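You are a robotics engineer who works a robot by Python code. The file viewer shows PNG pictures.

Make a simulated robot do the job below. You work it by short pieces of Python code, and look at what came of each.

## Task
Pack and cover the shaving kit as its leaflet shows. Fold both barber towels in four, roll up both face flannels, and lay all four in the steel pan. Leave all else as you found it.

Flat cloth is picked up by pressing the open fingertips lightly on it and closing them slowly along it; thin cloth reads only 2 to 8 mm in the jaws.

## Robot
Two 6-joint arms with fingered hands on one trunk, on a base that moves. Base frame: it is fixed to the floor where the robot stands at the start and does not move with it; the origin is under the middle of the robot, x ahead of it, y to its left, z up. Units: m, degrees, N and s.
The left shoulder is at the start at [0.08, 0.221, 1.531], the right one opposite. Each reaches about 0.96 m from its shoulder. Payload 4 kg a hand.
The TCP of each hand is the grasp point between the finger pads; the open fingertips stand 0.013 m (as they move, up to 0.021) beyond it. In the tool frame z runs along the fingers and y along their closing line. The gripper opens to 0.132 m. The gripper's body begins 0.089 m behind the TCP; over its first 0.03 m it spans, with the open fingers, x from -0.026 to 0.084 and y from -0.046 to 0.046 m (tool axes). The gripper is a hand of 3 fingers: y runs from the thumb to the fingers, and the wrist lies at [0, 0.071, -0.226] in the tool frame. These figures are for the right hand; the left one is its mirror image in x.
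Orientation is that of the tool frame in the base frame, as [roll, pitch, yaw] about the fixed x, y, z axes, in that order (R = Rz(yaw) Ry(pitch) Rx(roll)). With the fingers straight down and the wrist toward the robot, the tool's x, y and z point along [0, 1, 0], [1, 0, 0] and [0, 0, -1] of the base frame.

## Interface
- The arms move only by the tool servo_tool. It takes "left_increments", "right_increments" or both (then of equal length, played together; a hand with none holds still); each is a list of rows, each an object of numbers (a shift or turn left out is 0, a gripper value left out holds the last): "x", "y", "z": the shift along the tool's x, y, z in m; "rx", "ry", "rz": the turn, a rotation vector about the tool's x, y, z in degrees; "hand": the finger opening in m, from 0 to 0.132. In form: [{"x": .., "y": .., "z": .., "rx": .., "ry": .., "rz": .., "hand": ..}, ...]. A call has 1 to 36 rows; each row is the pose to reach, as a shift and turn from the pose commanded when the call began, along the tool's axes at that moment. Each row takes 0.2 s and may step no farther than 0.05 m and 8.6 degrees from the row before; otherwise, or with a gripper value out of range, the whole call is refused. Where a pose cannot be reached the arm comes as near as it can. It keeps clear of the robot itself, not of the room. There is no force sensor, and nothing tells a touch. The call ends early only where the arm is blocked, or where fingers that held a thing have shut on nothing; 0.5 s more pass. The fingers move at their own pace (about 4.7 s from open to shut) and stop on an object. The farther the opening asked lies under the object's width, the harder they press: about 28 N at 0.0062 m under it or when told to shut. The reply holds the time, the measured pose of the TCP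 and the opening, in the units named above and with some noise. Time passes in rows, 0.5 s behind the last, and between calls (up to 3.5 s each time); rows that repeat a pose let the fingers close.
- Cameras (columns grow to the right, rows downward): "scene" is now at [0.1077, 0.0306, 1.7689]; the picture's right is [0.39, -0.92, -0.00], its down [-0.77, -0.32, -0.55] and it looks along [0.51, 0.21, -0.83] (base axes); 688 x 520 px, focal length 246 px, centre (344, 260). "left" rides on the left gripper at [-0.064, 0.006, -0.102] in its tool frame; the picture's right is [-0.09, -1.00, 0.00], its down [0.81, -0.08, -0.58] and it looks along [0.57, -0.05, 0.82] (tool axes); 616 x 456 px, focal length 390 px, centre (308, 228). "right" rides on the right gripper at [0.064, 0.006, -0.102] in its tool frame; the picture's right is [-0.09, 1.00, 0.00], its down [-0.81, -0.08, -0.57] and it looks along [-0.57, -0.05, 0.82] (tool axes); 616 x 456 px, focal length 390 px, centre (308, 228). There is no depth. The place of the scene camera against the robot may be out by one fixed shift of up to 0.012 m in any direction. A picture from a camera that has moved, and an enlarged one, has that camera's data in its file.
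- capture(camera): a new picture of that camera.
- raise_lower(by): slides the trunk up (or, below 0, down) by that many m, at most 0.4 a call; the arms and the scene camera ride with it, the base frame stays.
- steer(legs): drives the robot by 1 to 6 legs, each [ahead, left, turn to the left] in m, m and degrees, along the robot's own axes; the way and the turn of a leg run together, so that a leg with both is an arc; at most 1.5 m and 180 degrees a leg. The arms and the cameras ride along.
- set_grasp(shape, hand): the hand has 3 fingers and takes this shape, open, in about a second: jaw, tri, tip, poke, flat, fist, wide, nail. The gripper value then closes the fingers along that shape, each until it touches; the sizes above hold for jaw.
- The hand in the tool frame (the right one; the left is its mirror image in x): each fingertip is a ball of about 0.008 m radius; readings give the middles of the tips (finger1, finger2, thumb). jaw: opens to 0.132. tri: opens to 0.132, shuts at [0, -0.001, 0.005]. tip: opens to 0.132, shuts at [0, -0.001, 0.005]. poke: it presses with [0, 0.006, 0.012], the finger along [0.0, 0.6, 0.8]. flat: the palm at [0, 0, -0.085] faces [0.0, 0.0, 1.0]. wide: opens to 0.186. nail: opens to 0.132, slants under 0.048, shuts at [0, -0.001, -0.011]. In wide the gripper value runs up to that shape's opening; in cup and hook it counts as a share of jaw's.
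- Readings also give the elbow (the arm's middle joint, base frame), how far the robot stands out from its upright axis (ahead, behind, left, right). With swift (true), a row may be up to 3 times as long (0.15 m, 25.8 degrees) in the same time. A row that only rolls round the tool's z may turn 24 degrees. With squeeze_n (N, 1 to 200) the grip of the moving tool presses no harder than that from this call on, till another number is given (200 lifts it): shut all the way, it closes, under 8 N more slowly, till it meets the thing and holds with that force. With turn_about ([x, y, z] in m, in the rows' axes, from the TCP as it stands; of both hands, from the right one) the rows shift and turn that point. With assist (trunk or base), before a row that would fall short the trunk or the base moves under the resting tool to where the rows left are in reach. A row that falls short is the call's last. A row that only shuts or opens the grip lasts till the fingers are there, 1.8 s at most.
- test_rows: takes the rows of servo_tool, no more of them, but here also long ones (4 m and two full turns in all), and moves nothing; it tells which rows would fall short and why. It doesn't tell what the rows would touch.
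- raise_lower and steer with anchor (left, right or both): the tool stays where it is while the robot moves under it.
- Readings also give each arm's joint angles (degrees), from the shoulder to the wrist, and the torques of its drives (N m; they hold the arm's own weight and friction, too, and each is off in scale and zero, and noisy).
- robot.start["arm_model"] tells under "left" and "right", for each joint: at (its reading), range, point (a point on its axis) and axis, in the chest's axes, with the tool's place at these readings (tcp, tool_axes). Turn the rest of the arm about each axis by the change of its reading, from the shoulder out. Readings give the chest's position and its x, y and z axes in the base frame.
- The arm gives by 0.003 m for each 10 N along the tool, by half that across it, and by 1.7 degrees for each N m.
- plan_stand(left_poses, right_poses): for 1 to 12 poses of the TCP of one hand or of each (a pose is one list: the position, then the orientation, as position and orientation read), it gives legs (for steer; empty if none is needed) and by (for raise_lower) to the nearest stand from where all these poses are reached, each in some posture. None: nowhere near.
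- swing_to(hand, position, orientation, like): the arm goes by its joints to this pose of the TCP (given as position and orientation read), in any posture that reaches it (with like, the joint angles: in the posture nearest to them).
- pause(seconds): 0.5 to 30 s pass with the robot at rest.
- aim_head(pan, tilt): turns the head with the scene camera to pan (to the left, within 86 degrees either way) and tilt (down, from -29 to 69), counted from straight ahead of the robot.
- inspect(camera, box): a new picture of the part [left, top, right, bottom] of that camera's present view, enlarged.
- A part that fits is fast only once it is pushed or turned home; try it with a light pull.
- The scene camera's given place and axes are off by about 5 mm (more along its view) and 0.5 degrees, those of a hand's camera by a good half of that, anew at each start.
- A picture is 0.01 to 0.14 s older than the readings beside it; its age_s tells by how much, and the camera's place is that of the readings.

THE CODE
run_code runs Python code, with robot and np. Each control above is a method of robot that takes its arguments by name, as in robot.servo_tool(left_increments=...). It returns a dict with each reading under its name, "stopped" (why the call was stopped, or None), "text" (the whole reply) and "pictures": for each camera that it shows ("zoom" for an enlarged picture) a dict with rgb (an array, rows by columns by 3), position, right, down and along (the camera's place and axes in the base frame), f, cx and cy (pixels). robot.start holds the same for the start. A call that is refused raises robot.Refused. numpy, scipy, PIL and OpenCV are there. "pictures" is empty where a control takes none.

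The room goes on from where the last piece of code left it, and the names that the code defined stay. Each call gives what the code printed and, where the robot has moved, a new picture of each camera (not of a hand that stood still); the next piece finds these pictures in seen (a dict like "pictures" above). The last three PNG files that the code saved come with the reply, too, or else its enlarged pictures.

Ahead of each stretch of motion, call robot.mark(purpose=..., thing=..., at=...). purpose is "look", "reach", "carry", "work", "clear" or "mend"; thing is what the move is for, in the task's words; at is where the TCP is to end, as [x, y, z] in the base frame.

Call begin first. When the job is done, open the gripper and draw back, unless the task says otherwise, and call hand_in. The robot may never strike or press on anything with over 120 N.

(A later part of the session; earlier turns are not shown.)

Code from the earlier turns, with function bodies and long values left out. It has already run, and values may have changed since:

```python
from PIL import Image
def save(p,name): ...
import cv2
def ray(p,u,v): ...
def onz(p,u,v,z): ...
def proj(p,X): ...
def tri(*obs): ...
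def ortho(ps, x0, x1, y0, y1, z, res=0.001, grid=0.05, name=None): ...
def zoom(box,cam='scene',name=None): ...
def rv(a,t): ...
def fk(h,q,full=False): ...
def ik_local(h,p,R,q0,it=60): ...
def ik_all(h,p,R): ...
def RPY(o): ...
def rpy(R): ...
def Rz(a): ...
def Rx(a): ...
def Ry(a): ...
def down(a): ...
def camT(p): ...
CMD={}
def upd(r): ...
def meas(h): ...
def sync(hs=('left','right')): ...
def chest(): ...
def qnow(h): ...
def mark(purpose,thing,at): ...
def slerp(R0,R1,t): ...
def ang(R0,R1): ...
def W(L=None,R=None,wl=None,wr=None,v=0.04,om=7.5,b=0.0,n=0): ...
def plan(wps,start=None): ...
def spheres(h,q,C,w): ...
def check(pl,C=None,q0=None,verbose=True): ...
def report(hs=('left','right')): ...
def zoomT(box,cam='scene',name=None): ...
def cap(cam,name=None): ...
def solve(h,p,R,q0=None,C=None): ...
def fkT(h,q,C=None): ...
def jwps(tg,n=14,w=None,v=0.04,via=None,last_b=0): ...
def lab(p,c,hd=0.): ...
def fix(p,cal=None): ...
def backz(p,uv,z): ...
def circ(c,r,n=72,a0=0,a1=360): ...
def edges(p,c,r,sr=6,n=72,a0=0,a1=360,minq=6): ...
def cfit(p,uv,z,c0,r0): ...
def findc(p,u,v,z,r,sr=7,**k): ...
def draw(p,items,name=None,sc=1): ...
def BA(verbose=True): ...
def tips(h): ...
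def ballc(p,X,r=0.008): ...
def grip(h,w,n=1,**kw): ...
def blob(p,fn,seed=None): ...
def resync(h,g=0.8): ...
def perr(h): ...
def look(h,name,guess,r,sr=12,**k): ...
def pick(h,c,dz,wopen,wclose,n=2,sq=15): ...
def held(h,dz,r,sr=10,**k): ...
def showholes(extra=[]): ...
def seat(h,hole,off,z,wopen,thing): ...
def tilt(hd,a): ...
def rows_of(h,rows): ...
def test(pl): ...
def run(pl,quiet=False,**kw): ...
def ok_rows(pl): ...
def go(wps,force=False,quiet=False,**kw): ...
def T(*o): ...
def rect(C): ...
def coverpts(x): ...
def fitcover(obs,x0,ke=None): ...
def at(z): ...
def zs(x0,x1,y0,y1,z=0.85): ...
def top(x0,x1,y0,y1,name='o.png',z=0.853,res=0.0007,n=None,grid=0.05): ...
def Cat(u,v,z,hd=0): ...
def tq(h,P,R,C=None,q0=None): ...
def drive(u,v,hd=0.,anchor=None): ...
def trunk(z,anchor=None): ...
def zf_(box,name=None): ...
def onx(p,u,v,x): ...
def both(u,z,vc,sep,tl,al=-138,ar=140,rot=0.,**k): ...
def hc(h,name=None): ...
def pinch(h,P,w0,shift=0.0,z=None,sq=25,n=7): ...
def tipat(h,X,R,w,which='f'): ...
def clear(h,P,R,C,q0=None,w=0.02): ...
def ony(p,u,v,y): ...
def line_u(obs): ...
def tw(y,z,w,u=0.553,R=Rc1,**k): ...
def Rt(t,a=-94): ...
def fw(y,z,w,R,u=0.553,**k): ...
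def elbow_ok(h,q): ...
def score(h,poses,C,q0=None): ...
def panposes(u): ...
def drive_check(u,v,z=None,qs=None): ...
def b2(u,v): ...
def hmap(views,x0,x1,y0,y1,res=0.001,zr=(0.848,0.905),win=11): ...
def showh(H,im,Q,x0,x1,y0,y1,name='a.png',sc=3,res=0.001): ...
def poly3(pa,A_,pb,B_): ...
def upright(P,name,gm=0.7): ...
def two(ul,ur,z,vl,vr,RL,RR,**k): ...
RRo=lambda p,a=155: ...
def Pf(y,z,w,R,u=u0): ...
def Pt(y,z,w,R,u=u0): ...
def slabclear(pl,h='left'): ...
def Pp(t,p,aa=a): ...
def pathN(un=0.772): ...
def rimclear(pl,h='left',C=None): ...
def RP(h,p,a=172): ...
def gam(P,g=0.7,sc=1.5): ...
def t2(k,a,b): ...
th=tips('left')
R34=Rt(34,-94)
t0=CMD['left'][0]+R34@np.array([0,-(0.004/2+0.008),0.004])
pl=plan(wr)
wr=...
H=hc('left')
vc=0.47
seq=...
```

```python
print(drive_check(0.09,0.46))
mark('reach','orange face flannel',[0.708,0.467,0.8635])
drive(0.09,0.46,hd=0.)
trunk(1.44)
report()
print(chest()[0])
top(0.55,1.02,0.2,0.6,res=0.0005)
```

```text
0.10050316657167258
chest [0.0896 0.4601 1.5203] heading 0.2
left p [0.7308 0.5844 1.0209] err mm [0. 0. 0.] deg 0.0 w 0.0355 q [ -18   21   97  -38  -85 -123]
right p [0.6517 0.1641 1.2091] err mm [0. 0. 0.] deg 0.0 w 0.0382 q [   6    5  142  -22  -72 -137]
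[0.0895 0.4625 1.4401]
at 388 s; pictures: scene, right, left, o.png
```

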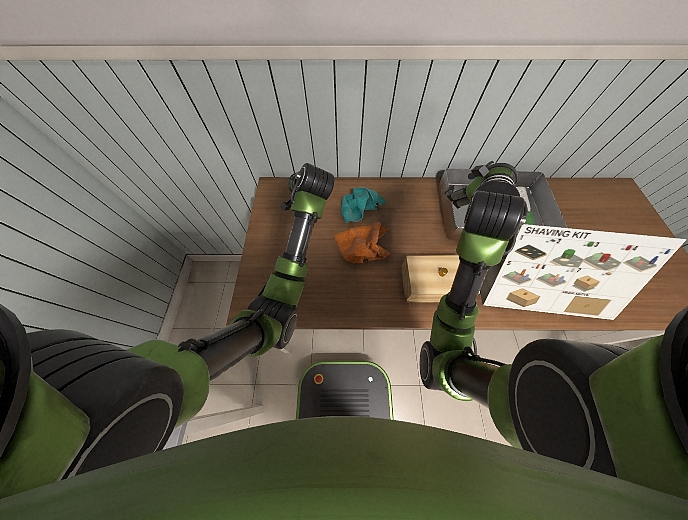

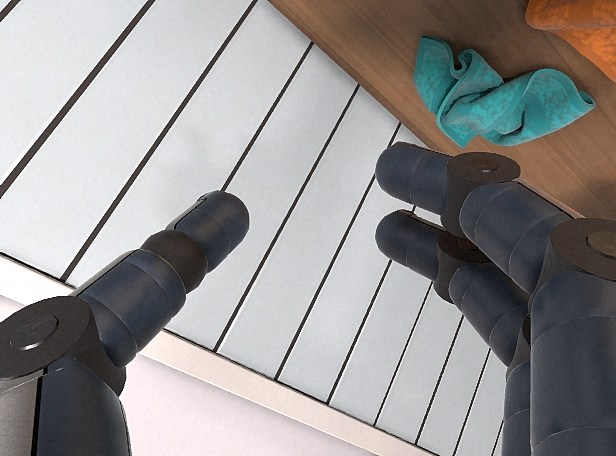

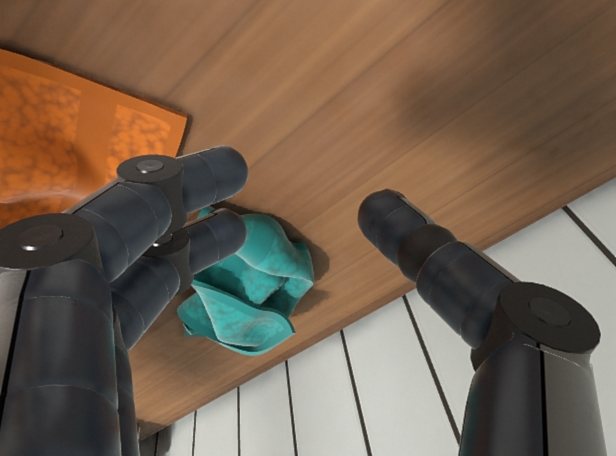

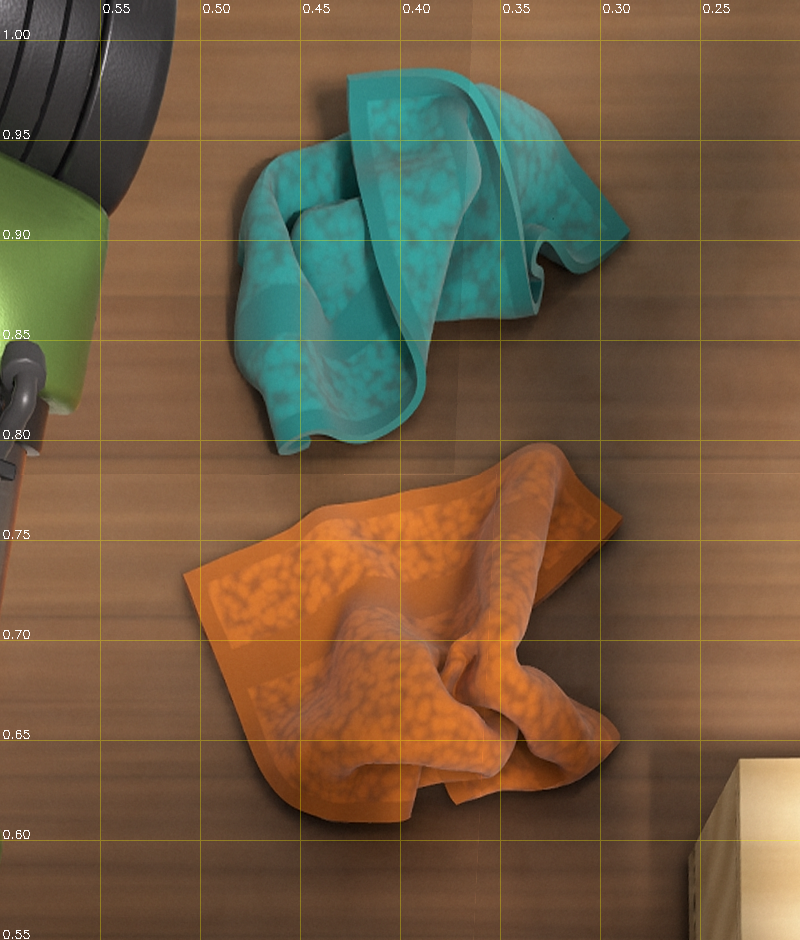

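```python
def kitclear(pl,C=None):
    "least clearance of arm spheres from the covered kit"
    C=C or chest();d=9
    for h,rows in pl.items():
        q=qnow(h)
        for p,R,w in rows:
            q,e=ik_local(h,C[1].T@(p-C[0]),C[1].T@R,q);c,r_=spheres(h,q,C,w)
            dd=np.linalg.norm(np.maximum(np.maximum([0.455,0.035,0.85]-c,c-[0.60,0.26,0.942]),0),axis=1)-r_
            dk=np.linalg.norm(c-[0.526,0.148,0.955],axis=1)-r_-0.012
            d=min(d,dd.min(),dk.min())
    return round(float(d),3)
RL0=down(-159);PL0=np.array([0.708,0.467,0.8635])
RR0=tilt(90,8)@RP('right',-26,170)
Q0=np.array([0.7326,0.3235,0.8605])
def TW(h,X,R,w,which='t'): return (tipat(h,X,R,w,which),R)
wa=[W(L=([0.72,0.52,0.96],Ry(-4)@down(-152)),R=([0.695,0.255,1.02],RP('right',0,160)),wl=0.036,wr=0.036,v=0.035,b=0.04),
    W(L=(PL0+[0,0,0.028],RL0),R=TW('right',Q0+[0.003,-0.018,0.03],RR0,0.036),v=0.025)]
pl=plan(wa);print(check(pl),kitclear(pl))
mark('reach','orange face flannel',PL0)
go(wa,quiet=True);report()
Hl=hc('left');Hr=hc('right')
def tipsat(P,R,w,h):
    return np.array([P+R@np.array([s*0.012,w/2+0.008,0.005]) for s in(1,-1)]+[P+R@np.array([0,-w/2-0.008,0.004])])
def show2(Hl,Hr,XL=None,XR=None,name='h.png',g=0.7,sc=1.5):
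    out=[]
    for Hh_,X in((Hl,XL),(Hr,XR)):
        a=cv2.resize((255*(np.asarray(Hh_['rgb'])/255.)**g).astype(np.uint8),None,fx=sc,fy=sc,interpolation=cv2.INTER_CUBIC)
        if X is not None:
            for uv in proj(Hh_,np.atleast_2d(X)): cv2.circle(a,(int(uv[0]*sc),int(uv[1]*sc)),4,(255,255,0),-1)
        out.append(a[::-1,::-1])
    Image.fromarray(np.hstack(out)).save(name)
XL=tipsat(PL0,RL0,0.036,'left');XL[:,2]=0.855
show2(Hl,Hr,XL,[[Q0[0],Q0[1],0.855]])
```

```text
left rows 12 ikerr 0.0002@1 qmin [ -27   21   72  -37  -84 -130] qmax [ -18   25   95  -30  -70 -124] dq 3.0 leaf 0.416 tab 0.110
right rows 12 ikerr 0.0001@11 qmin [  -4    6   60  -20  -85 -166] qmax [   5   34  138    0  -74 -141] dq 12.0 leaf 0.173 tab 0.112
arm-arm 0.054
True 0.08
left p [0.7083 0.4673 0.8903] err mm [ 0.3  0.3 -1.2] deg 0.2 w 0.0355 q [ -27   24   73  -31  -71 -128]
right p [0.715  0.3086 0.9054] err mm [ 0.7  0.7 -0.4] deg 0.2 w 0.0365 q [  -4   34   61    0  -81 -166]
at 392 s; pictures: scene, right, left, h.png
```

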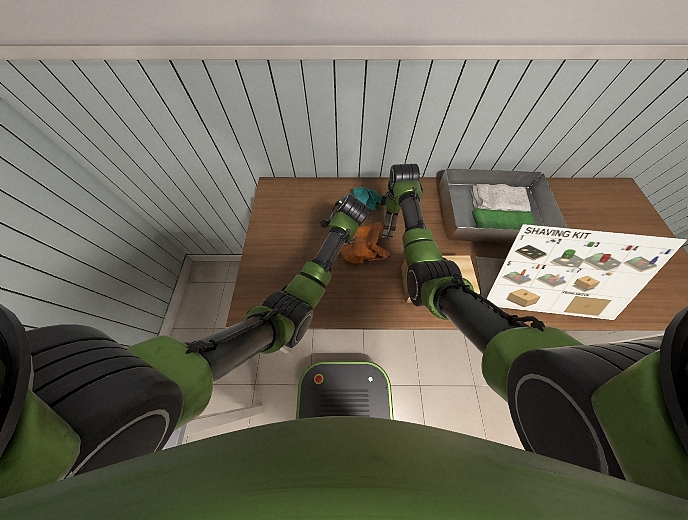

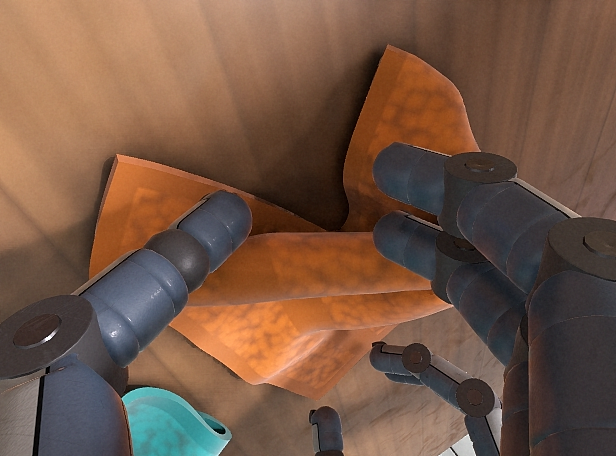

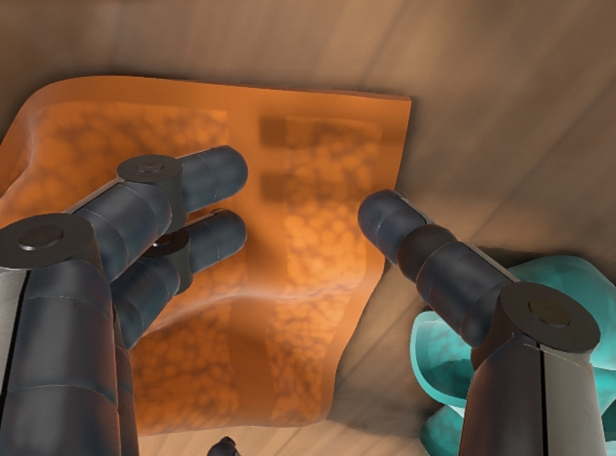

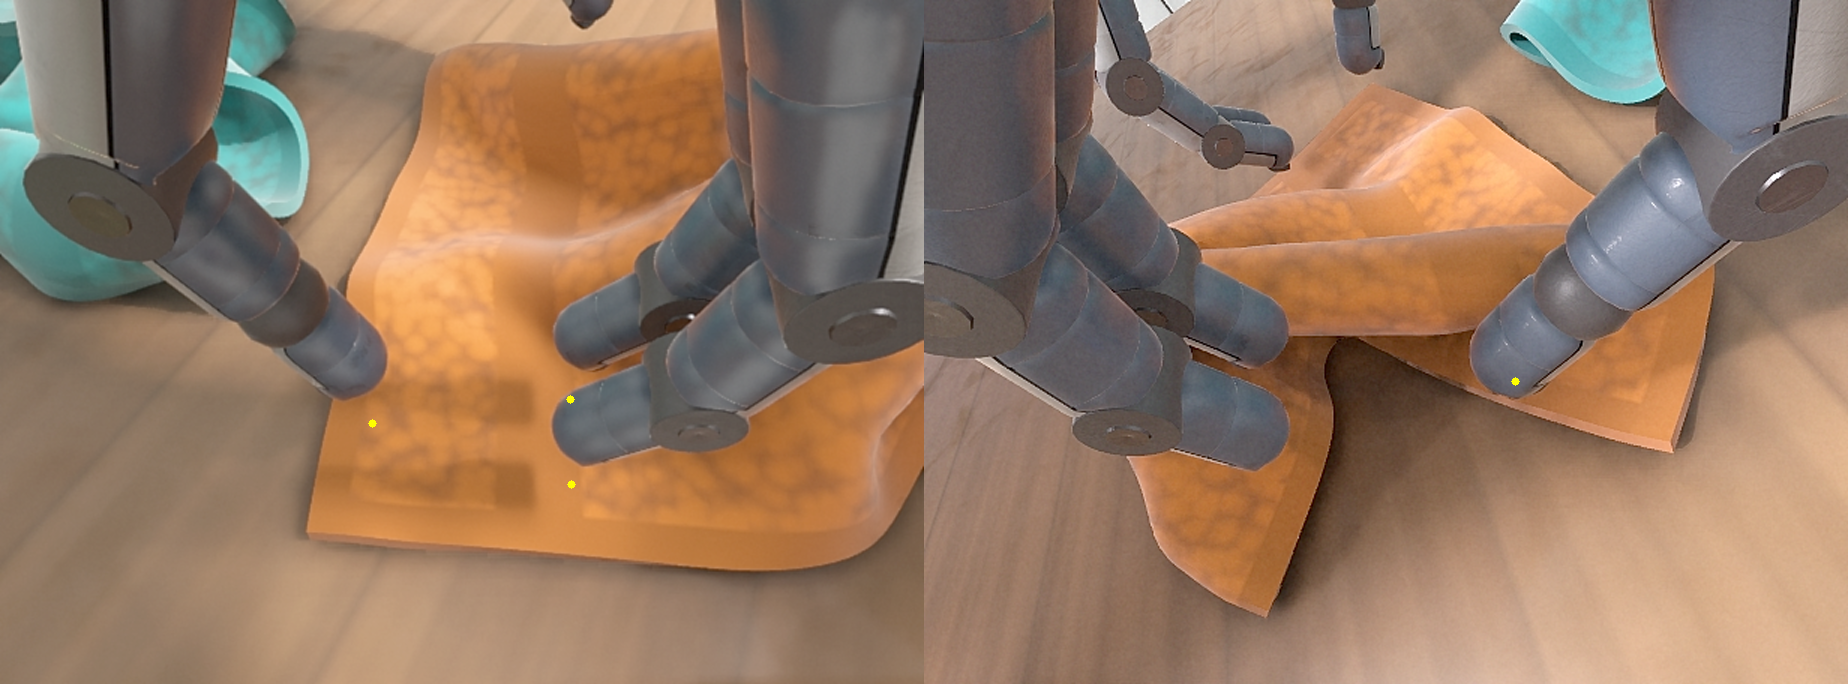

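```python
w1=[W(L=PL0+[0,0,0.008],R=TW('right',Q0+[0.001,-0.004,0.008],RR0,0.036),v=0.011),W(L=PL0,R=TW('right',Q0,RR0,0.036),v=0.005)]
go(w1,quiet=True);report()
Q1=np.array([0.738,0.271,0.8605])
mark('work','orange face flannel',tipat('right',Q1,RR0,0.036,'t'))
w2=[W(R=TW('right',Q0+0.7*(Q1-Q0),RR0,0.036),wl=0.01,n=7),W(R=TW('right',Q1,RR0,0.036),wl=0.0,n=3)]
go(w2,squeeze_n=25)
Hl=hc('left');Hr=hc('right');show2(Hl,Hr)
top(0.55,0.85,0.2,0.56,res=0.0005)
```

```text
left p [0.7086 0.4671 0.8666] err mm [0.6 0.1 3.1] deg 0.1 w 0.0362 q [ -27   24   68  -32  -67 -126]
right p [0.7117 0.326  0.8776] err mm [0.4 0.1 1.8] deg 0.1 w 0.0362 q [  -6   34   56    0  -76 -164]
left rows 10 ikerr 0.0001@0 qmin [ -27   25   67  -31  -66 -126] qmax [ -27   25   67  -31  -66 -126] dq 0.0 leaf 0.416 tab 0.083
right rows 10 ikerr 0.0002@0 qmin [  -6   35   53    0  -75 -170] qmax [  -1   35   54    1  -75 -165] dq 1.0 leaf 0.224 tab 0.082
arm-arm 0.045
left p [0.7086 0.4676 0.865 ] err mm [0.6 0.6 1.5] deg 0.1 w 0.0118 q [ -27   24   68  -32  -67 -126]
right p [0.7183 0.2754 0.8784] err mm [1.6 2.  2.6] deg 0.4 w 0.0355 q [  -1   34   55    1  -76 -170]
at 396 s; pictures: scene, right, left, h.png, o.png
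```

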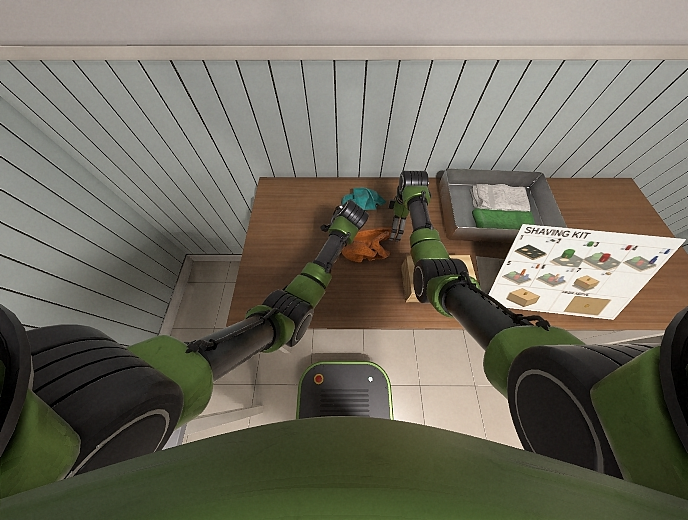

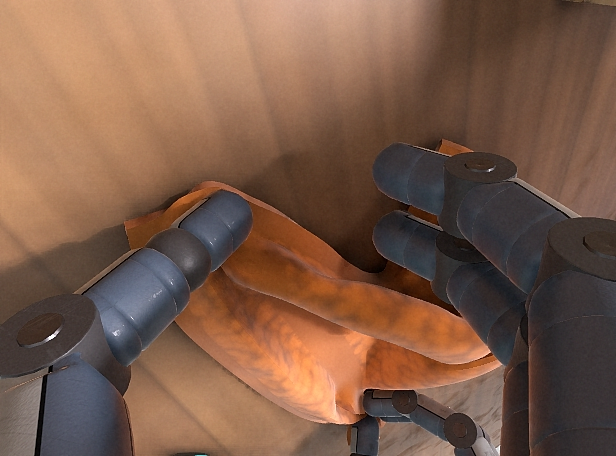

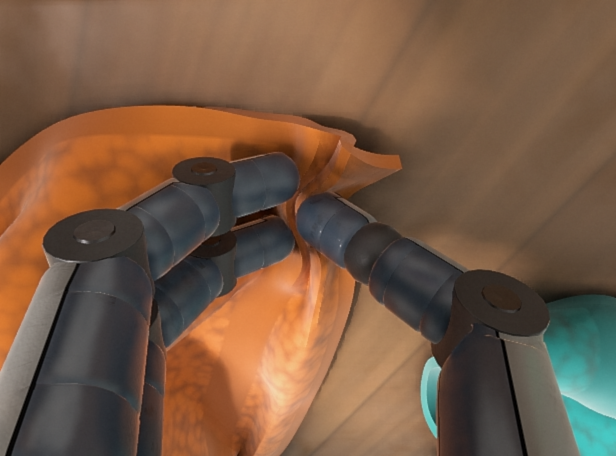

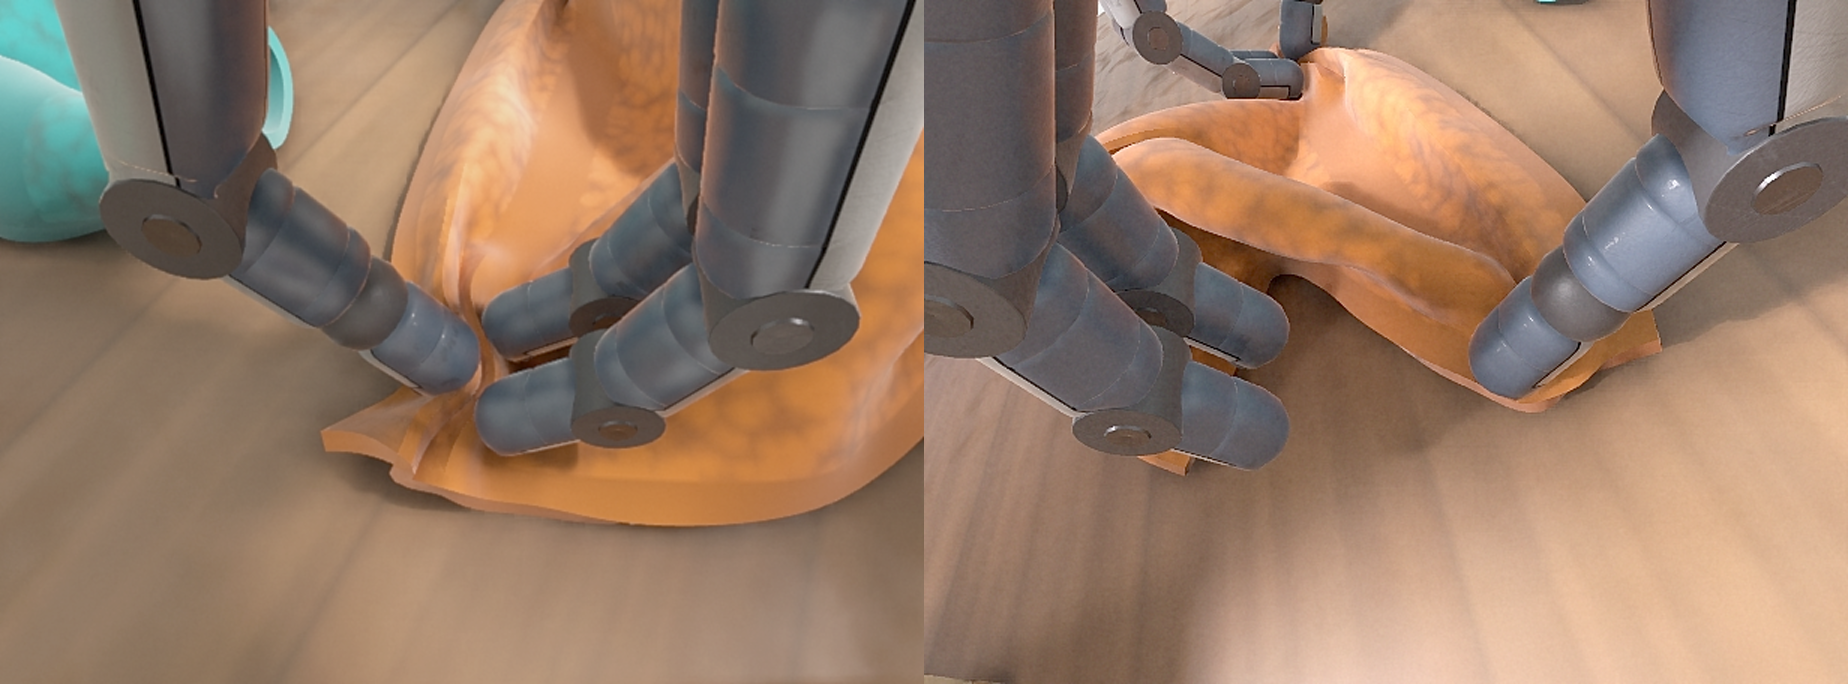

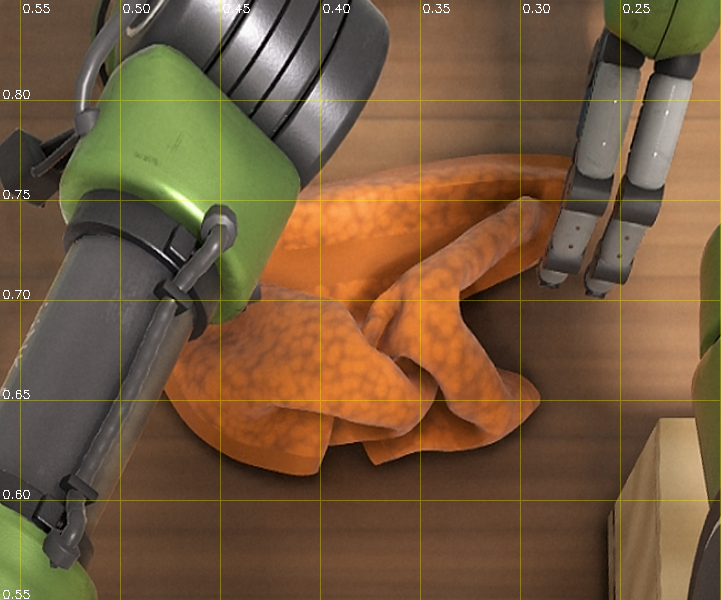

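```python
o1=ortho([Hr],0.66,0.82,0.22,0.38,0.856,res=0.00025,grid=0.02)
Zs=zs(0.66,0.82,0.22,0.38)
o2=ortho([Zs],0.66,0.82,0.22,0.38,0.856,res=0.00025,grid=0.02)
g_=lambda a:(255*(a/255.)**0.7).astype(np.uint8)
Image.fromarray(np.hstack([g_(o1),g_(o2)])).save('a1.png')
Zr=fix(lab(zoomT([80,150,400,390],'right'),'right'));upright(Zr,'a2.png')
```

```text
at 396 s; pictures: a1.png, a2.png
```

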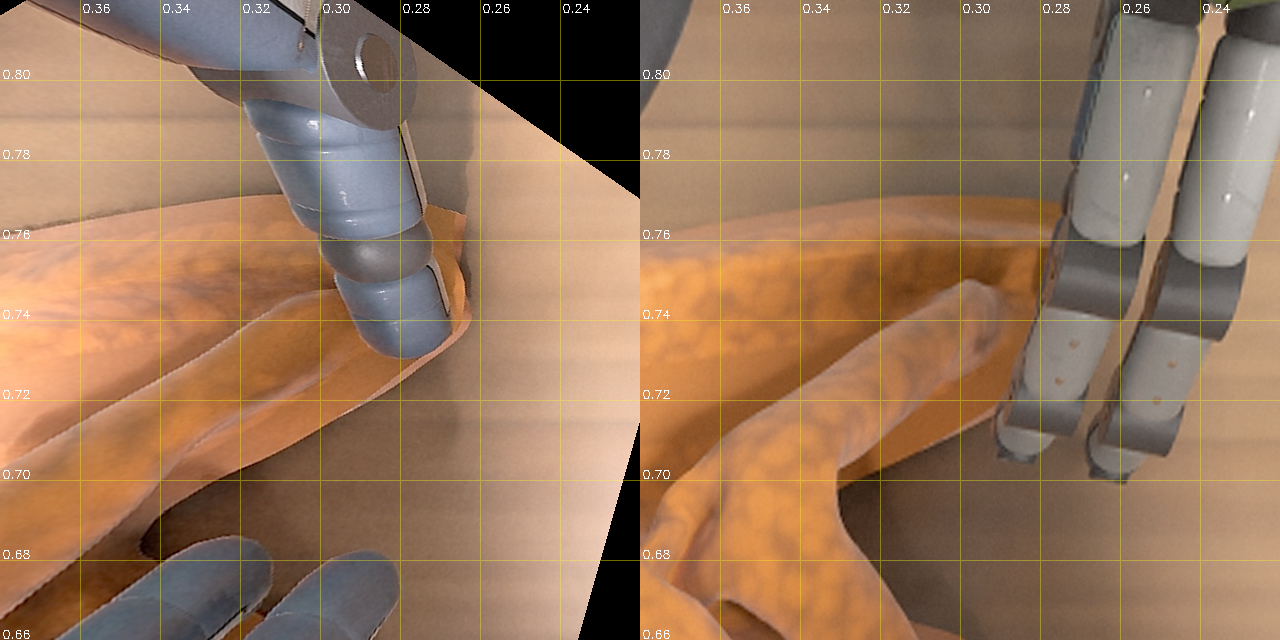

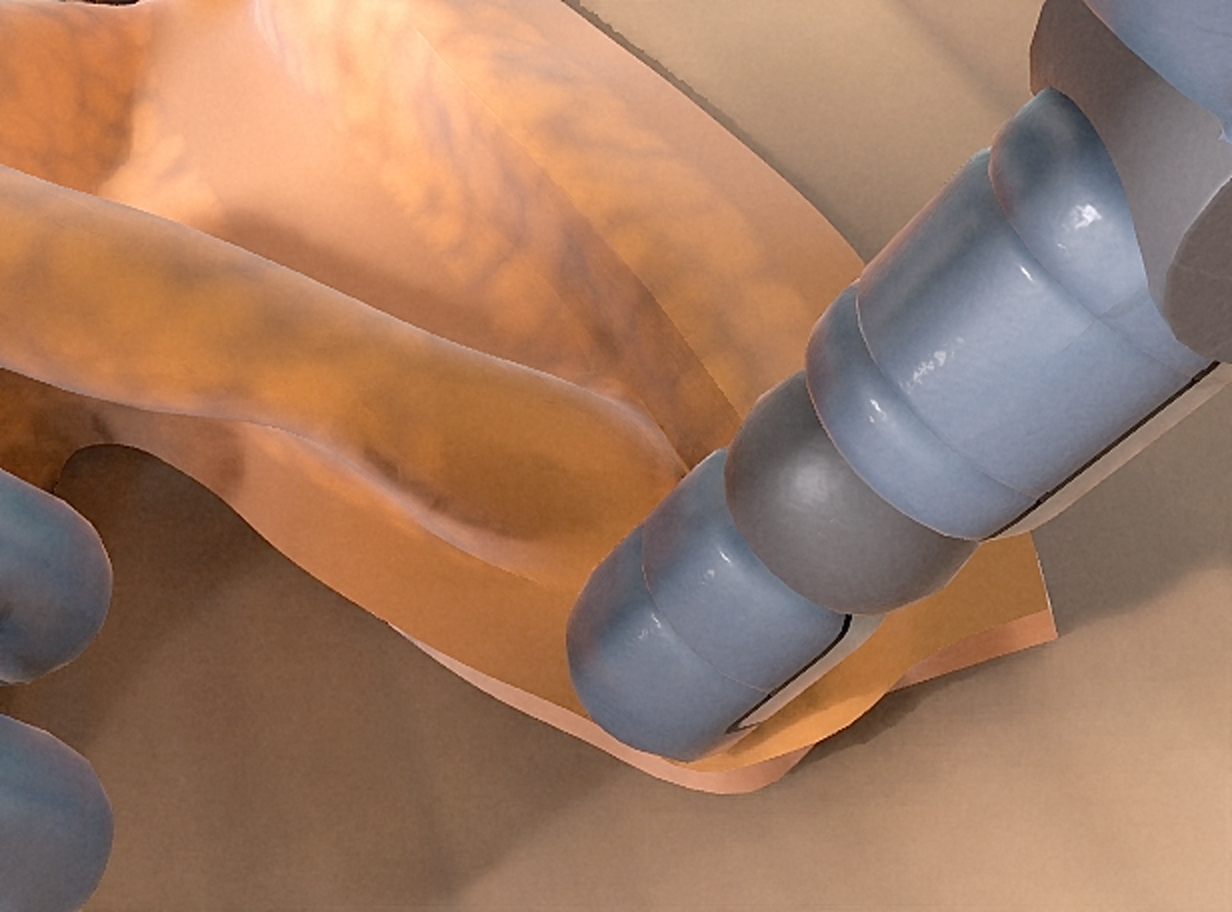

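```python
RR1=down(169);PR1=tipat('right',[0.764,0.278,0.8595],RR1,0.036,'t');print(PR1)
w1=[W(R=TW('right',[0.744,0.273,0.876],tilt(90,6)@RP('right',-20,170),0.036),v=0.008,b=0.005),W(R=(PR1+[0,0,0.016],RR1),v=0.012)]
mark('reach','orange face flannel',PR1)
go(w1,quiet=True)
Hr=hc('right');X=tipsat(PR1,RR1,0.036,'right');X[:,2]=0.855
show2(hc('left'),Hr,None,X)
o1=ortho([Hr],0.66,0.82,0.22,0.38,0.856,res=0.00025,grid=0.02);Image.fromarray(g_(o1)).save('a1.png')
```

```text
[0.7385 0.283  0.8635]
at 398 s; pictures: scene, right, h.png, a1.png
```

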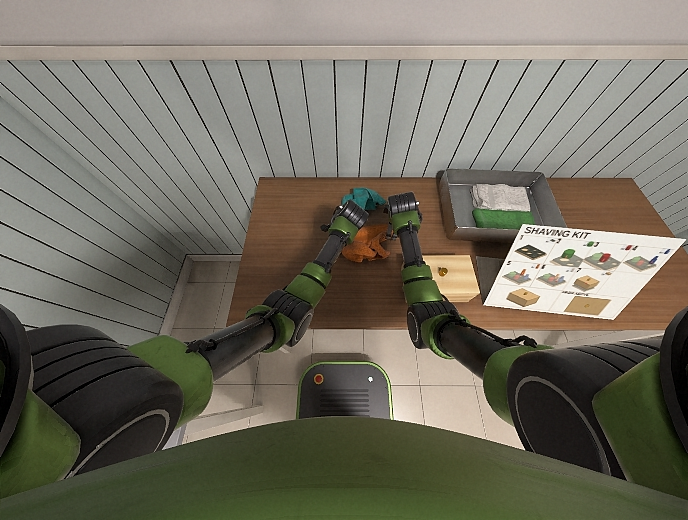

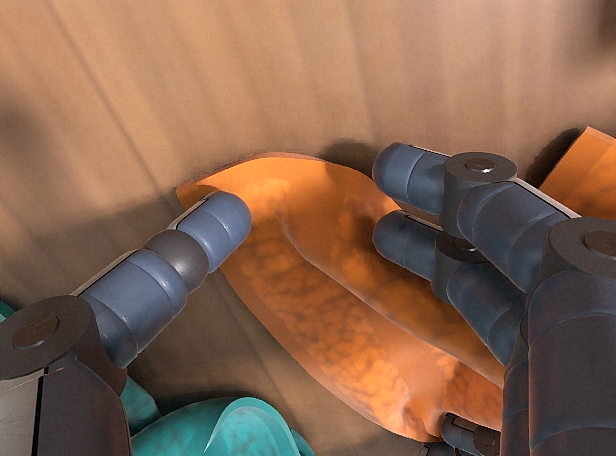

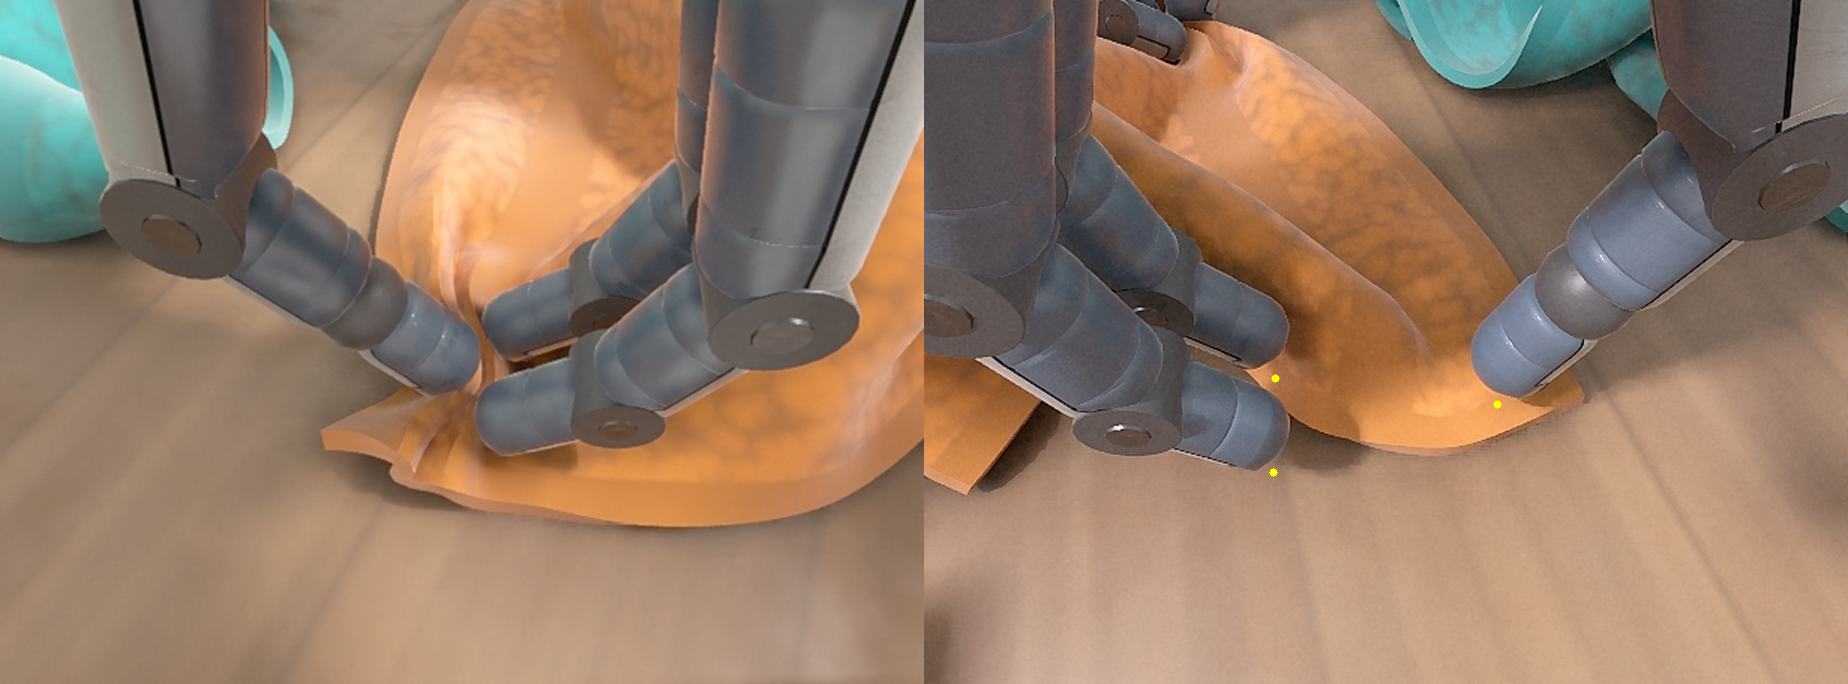

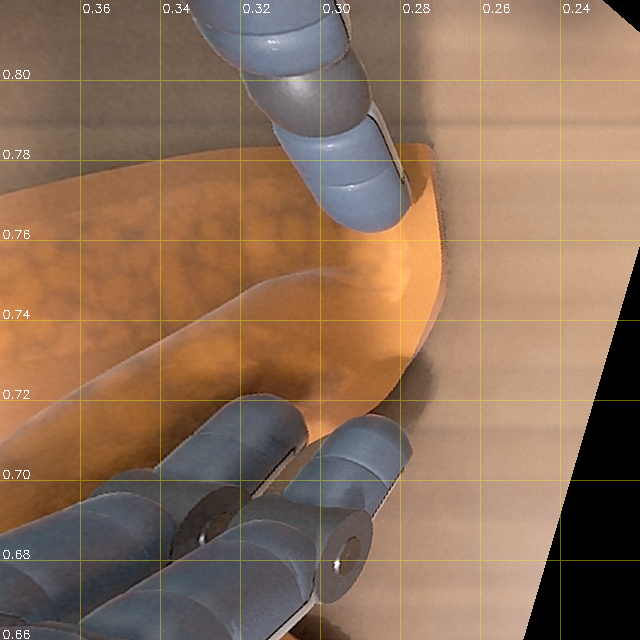

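```python
PR1=tipat('right',[0.7745,0.289,0.8595],RR1,0.036,'t');print(PR1)
mark('reach','orange face flannel',PR1)
pinch('right',PR1,0.036)
show2(hc('left'),hc('right'))
```

```text
[0.749  0.294  0.8635]
right p [0.7488 0.2941 0.8666] err mm [-0.1  0.1  3.1] deg 0.2 w 0.037 q [  -7   21   73  -14  -56 -158]
right p [0.7483 0.2945 0.8641] err mm [-0.7  0.5  0.6] deg 0.1 w 0.0138 q [  -7   21   73  -14  -56 -158]
at 401 s; pictures: scene, right, h.png
```

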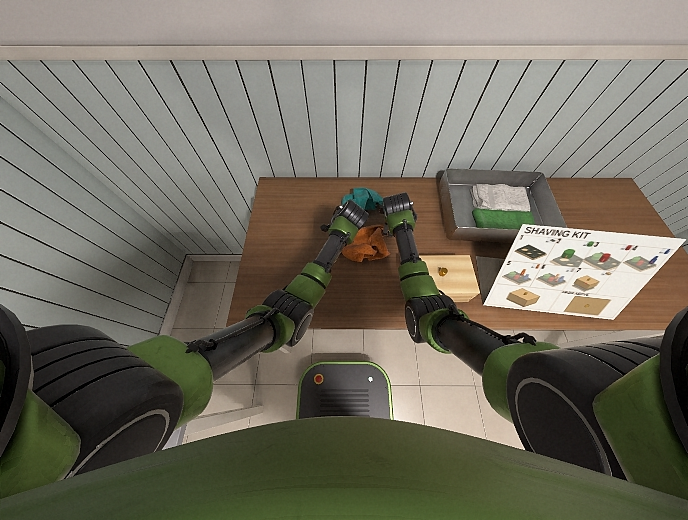

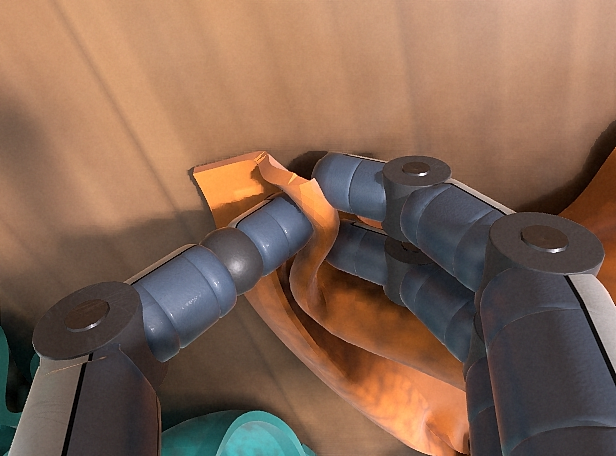

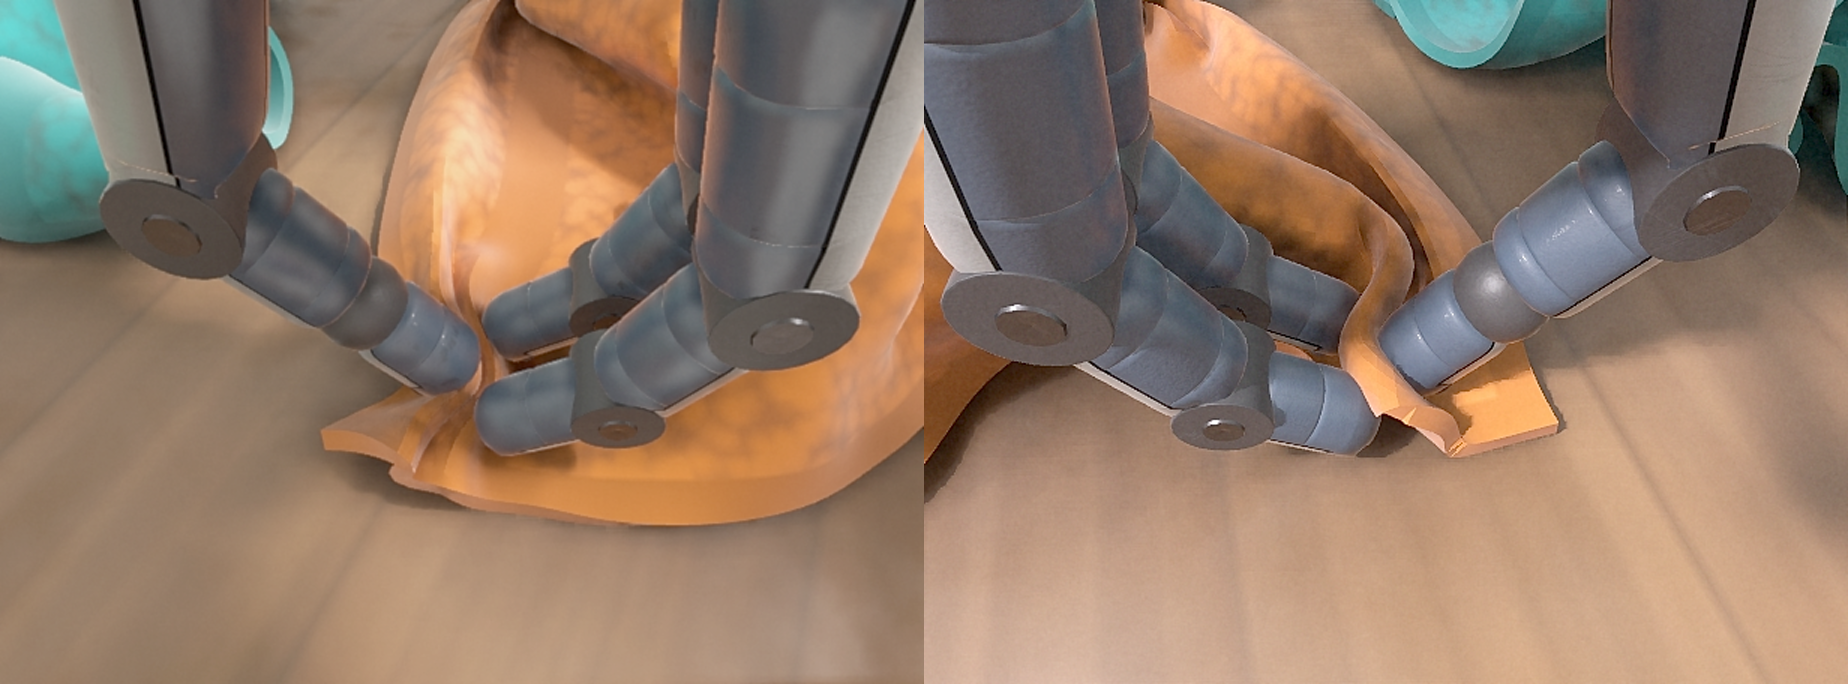

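```python
vc=0.47
def BB(u,z,sep,p,a=176,vc_=None,du=0.,**k):
    v_=vc if vc_ is None else vc_
    return W(L=([u+du,v_+sep/2,z],RP('left',p,a)),R=([u-du,v_-sep/2,z],RP('right',p,a)),**k)
wl_=[W(L=([0.703,0.478,0.92],down(-163)),R=([0.735,0.297,0.92],down(170)),v=0.015,b=0.02),BB(0.685,1.03,0.189,3,172,0.42,du=-0.004,v=0.028,b=0.04),BB(0.665,1.10,0.19,4,175,v=0.025)]
pl=plan(wl_);print(kitclear(pl))
mark('work','orange face flannel',wl_[-1]['left'][0])
go(wl_)
show2(hc('left'),hc('right'))
zf_([260,160,430,290],'z.png')
```

```text
0.106
left rows 12 ikerr 0.0000@5 qmin [ -27   19   70  -30  -94 -165] qmax [ -17   24  115  -15  -68 -129] dq 5.0 leaf 0.420 tab 0.097
right rows 12 ikerr 0.0000@5 qmin [ -18   17   75  -16  -94 -163] qmax [  -7   21  114  -12  -58 -159] dq 5.0 leaf 0.264 tab 0.097
arm-arm 0.032
left p [0.6654 0.5663 1.0992] err mm [ 0.4  1.3 -0.8] deg 0.3 w 0.009 q [ -17   20  116  -15  -94 -165]
right p [0.6644 0.3756 1.0997] err mm [-0.6  0.6 -0.3] deg 0.2 w 0.0132 q [ -19   20  116  -16  -94 -163]
at 406 s; pictures: scene, right, left, h.png, z.png
```

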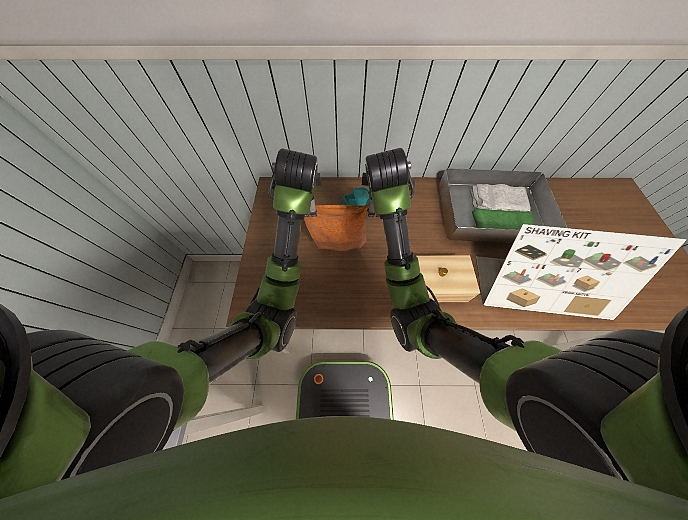

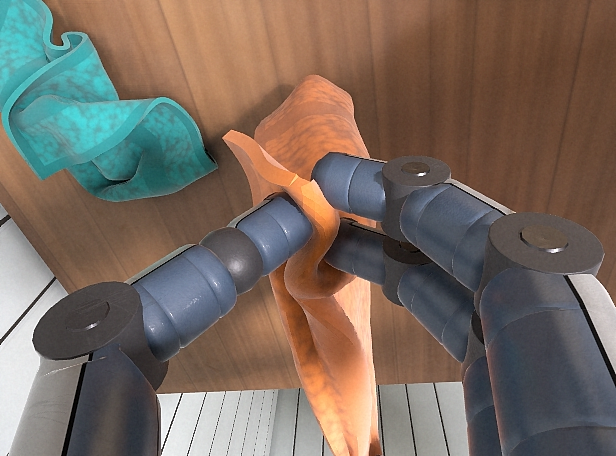

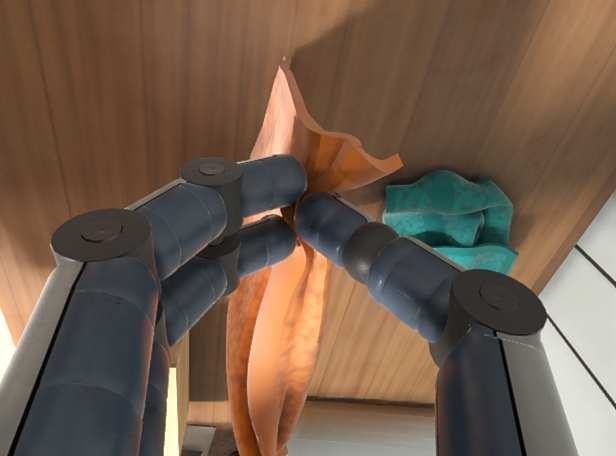

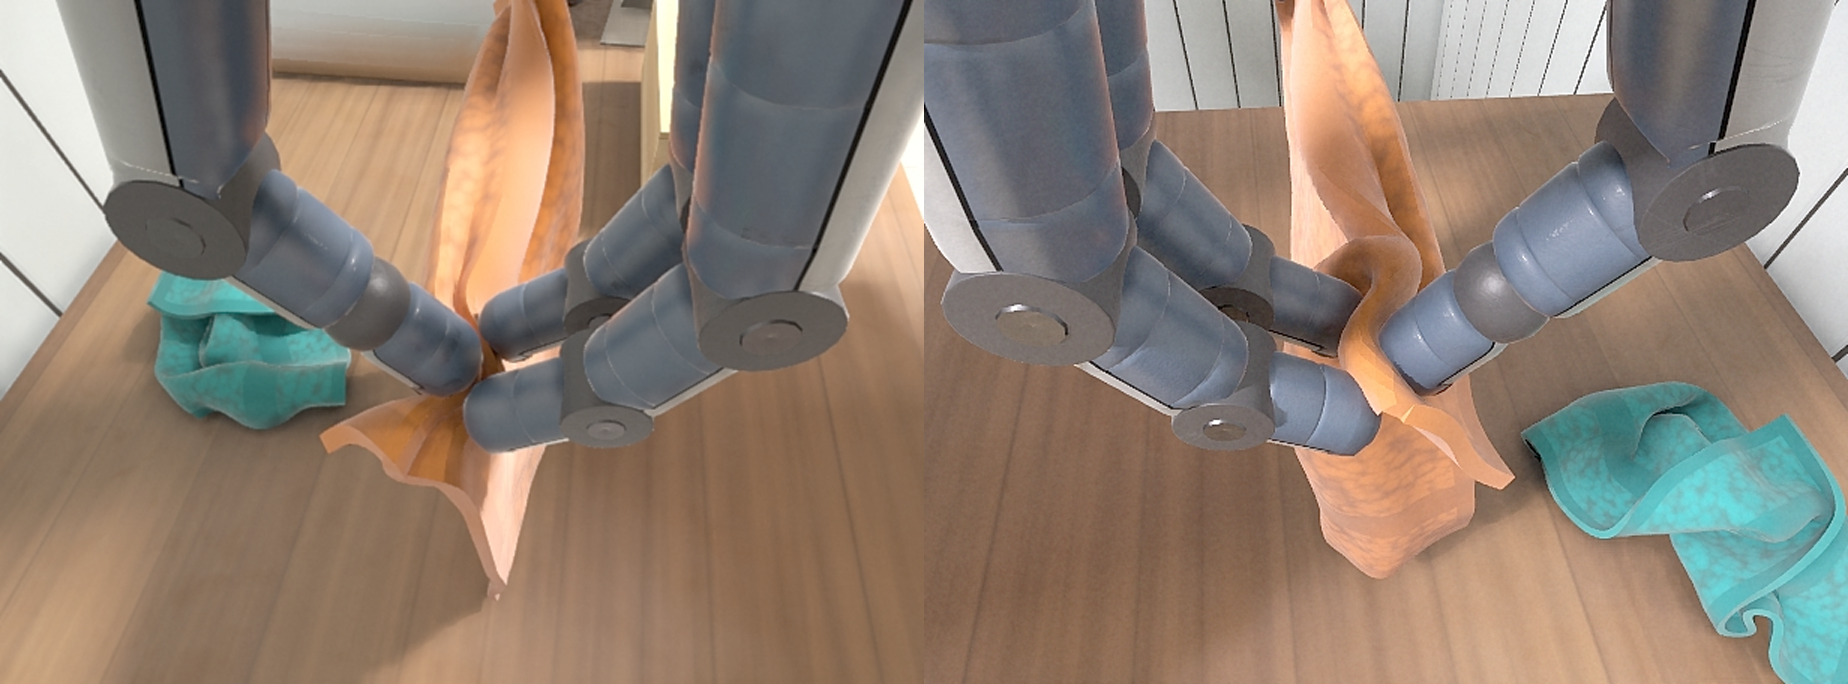

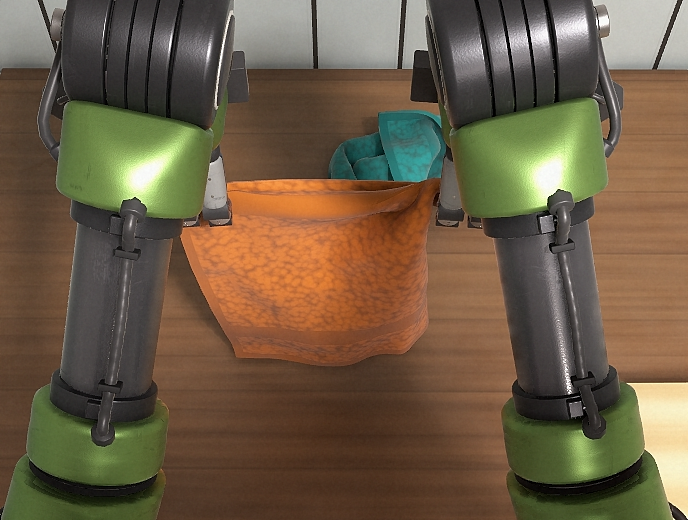

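```python
Zs=zf_([295,185,385,255],'z.png')
Zr=fix(lab(zoomT([200,40,440,220],'right'),'right'));upright(Zr,'a2.png')
Zl=fix(lab(zoomT([190,30,430,210],'left'),'left'));upright(Zl,'a1.png')
```

```text
at 408 s; pictures: z.png, a2.png, a1.png
```

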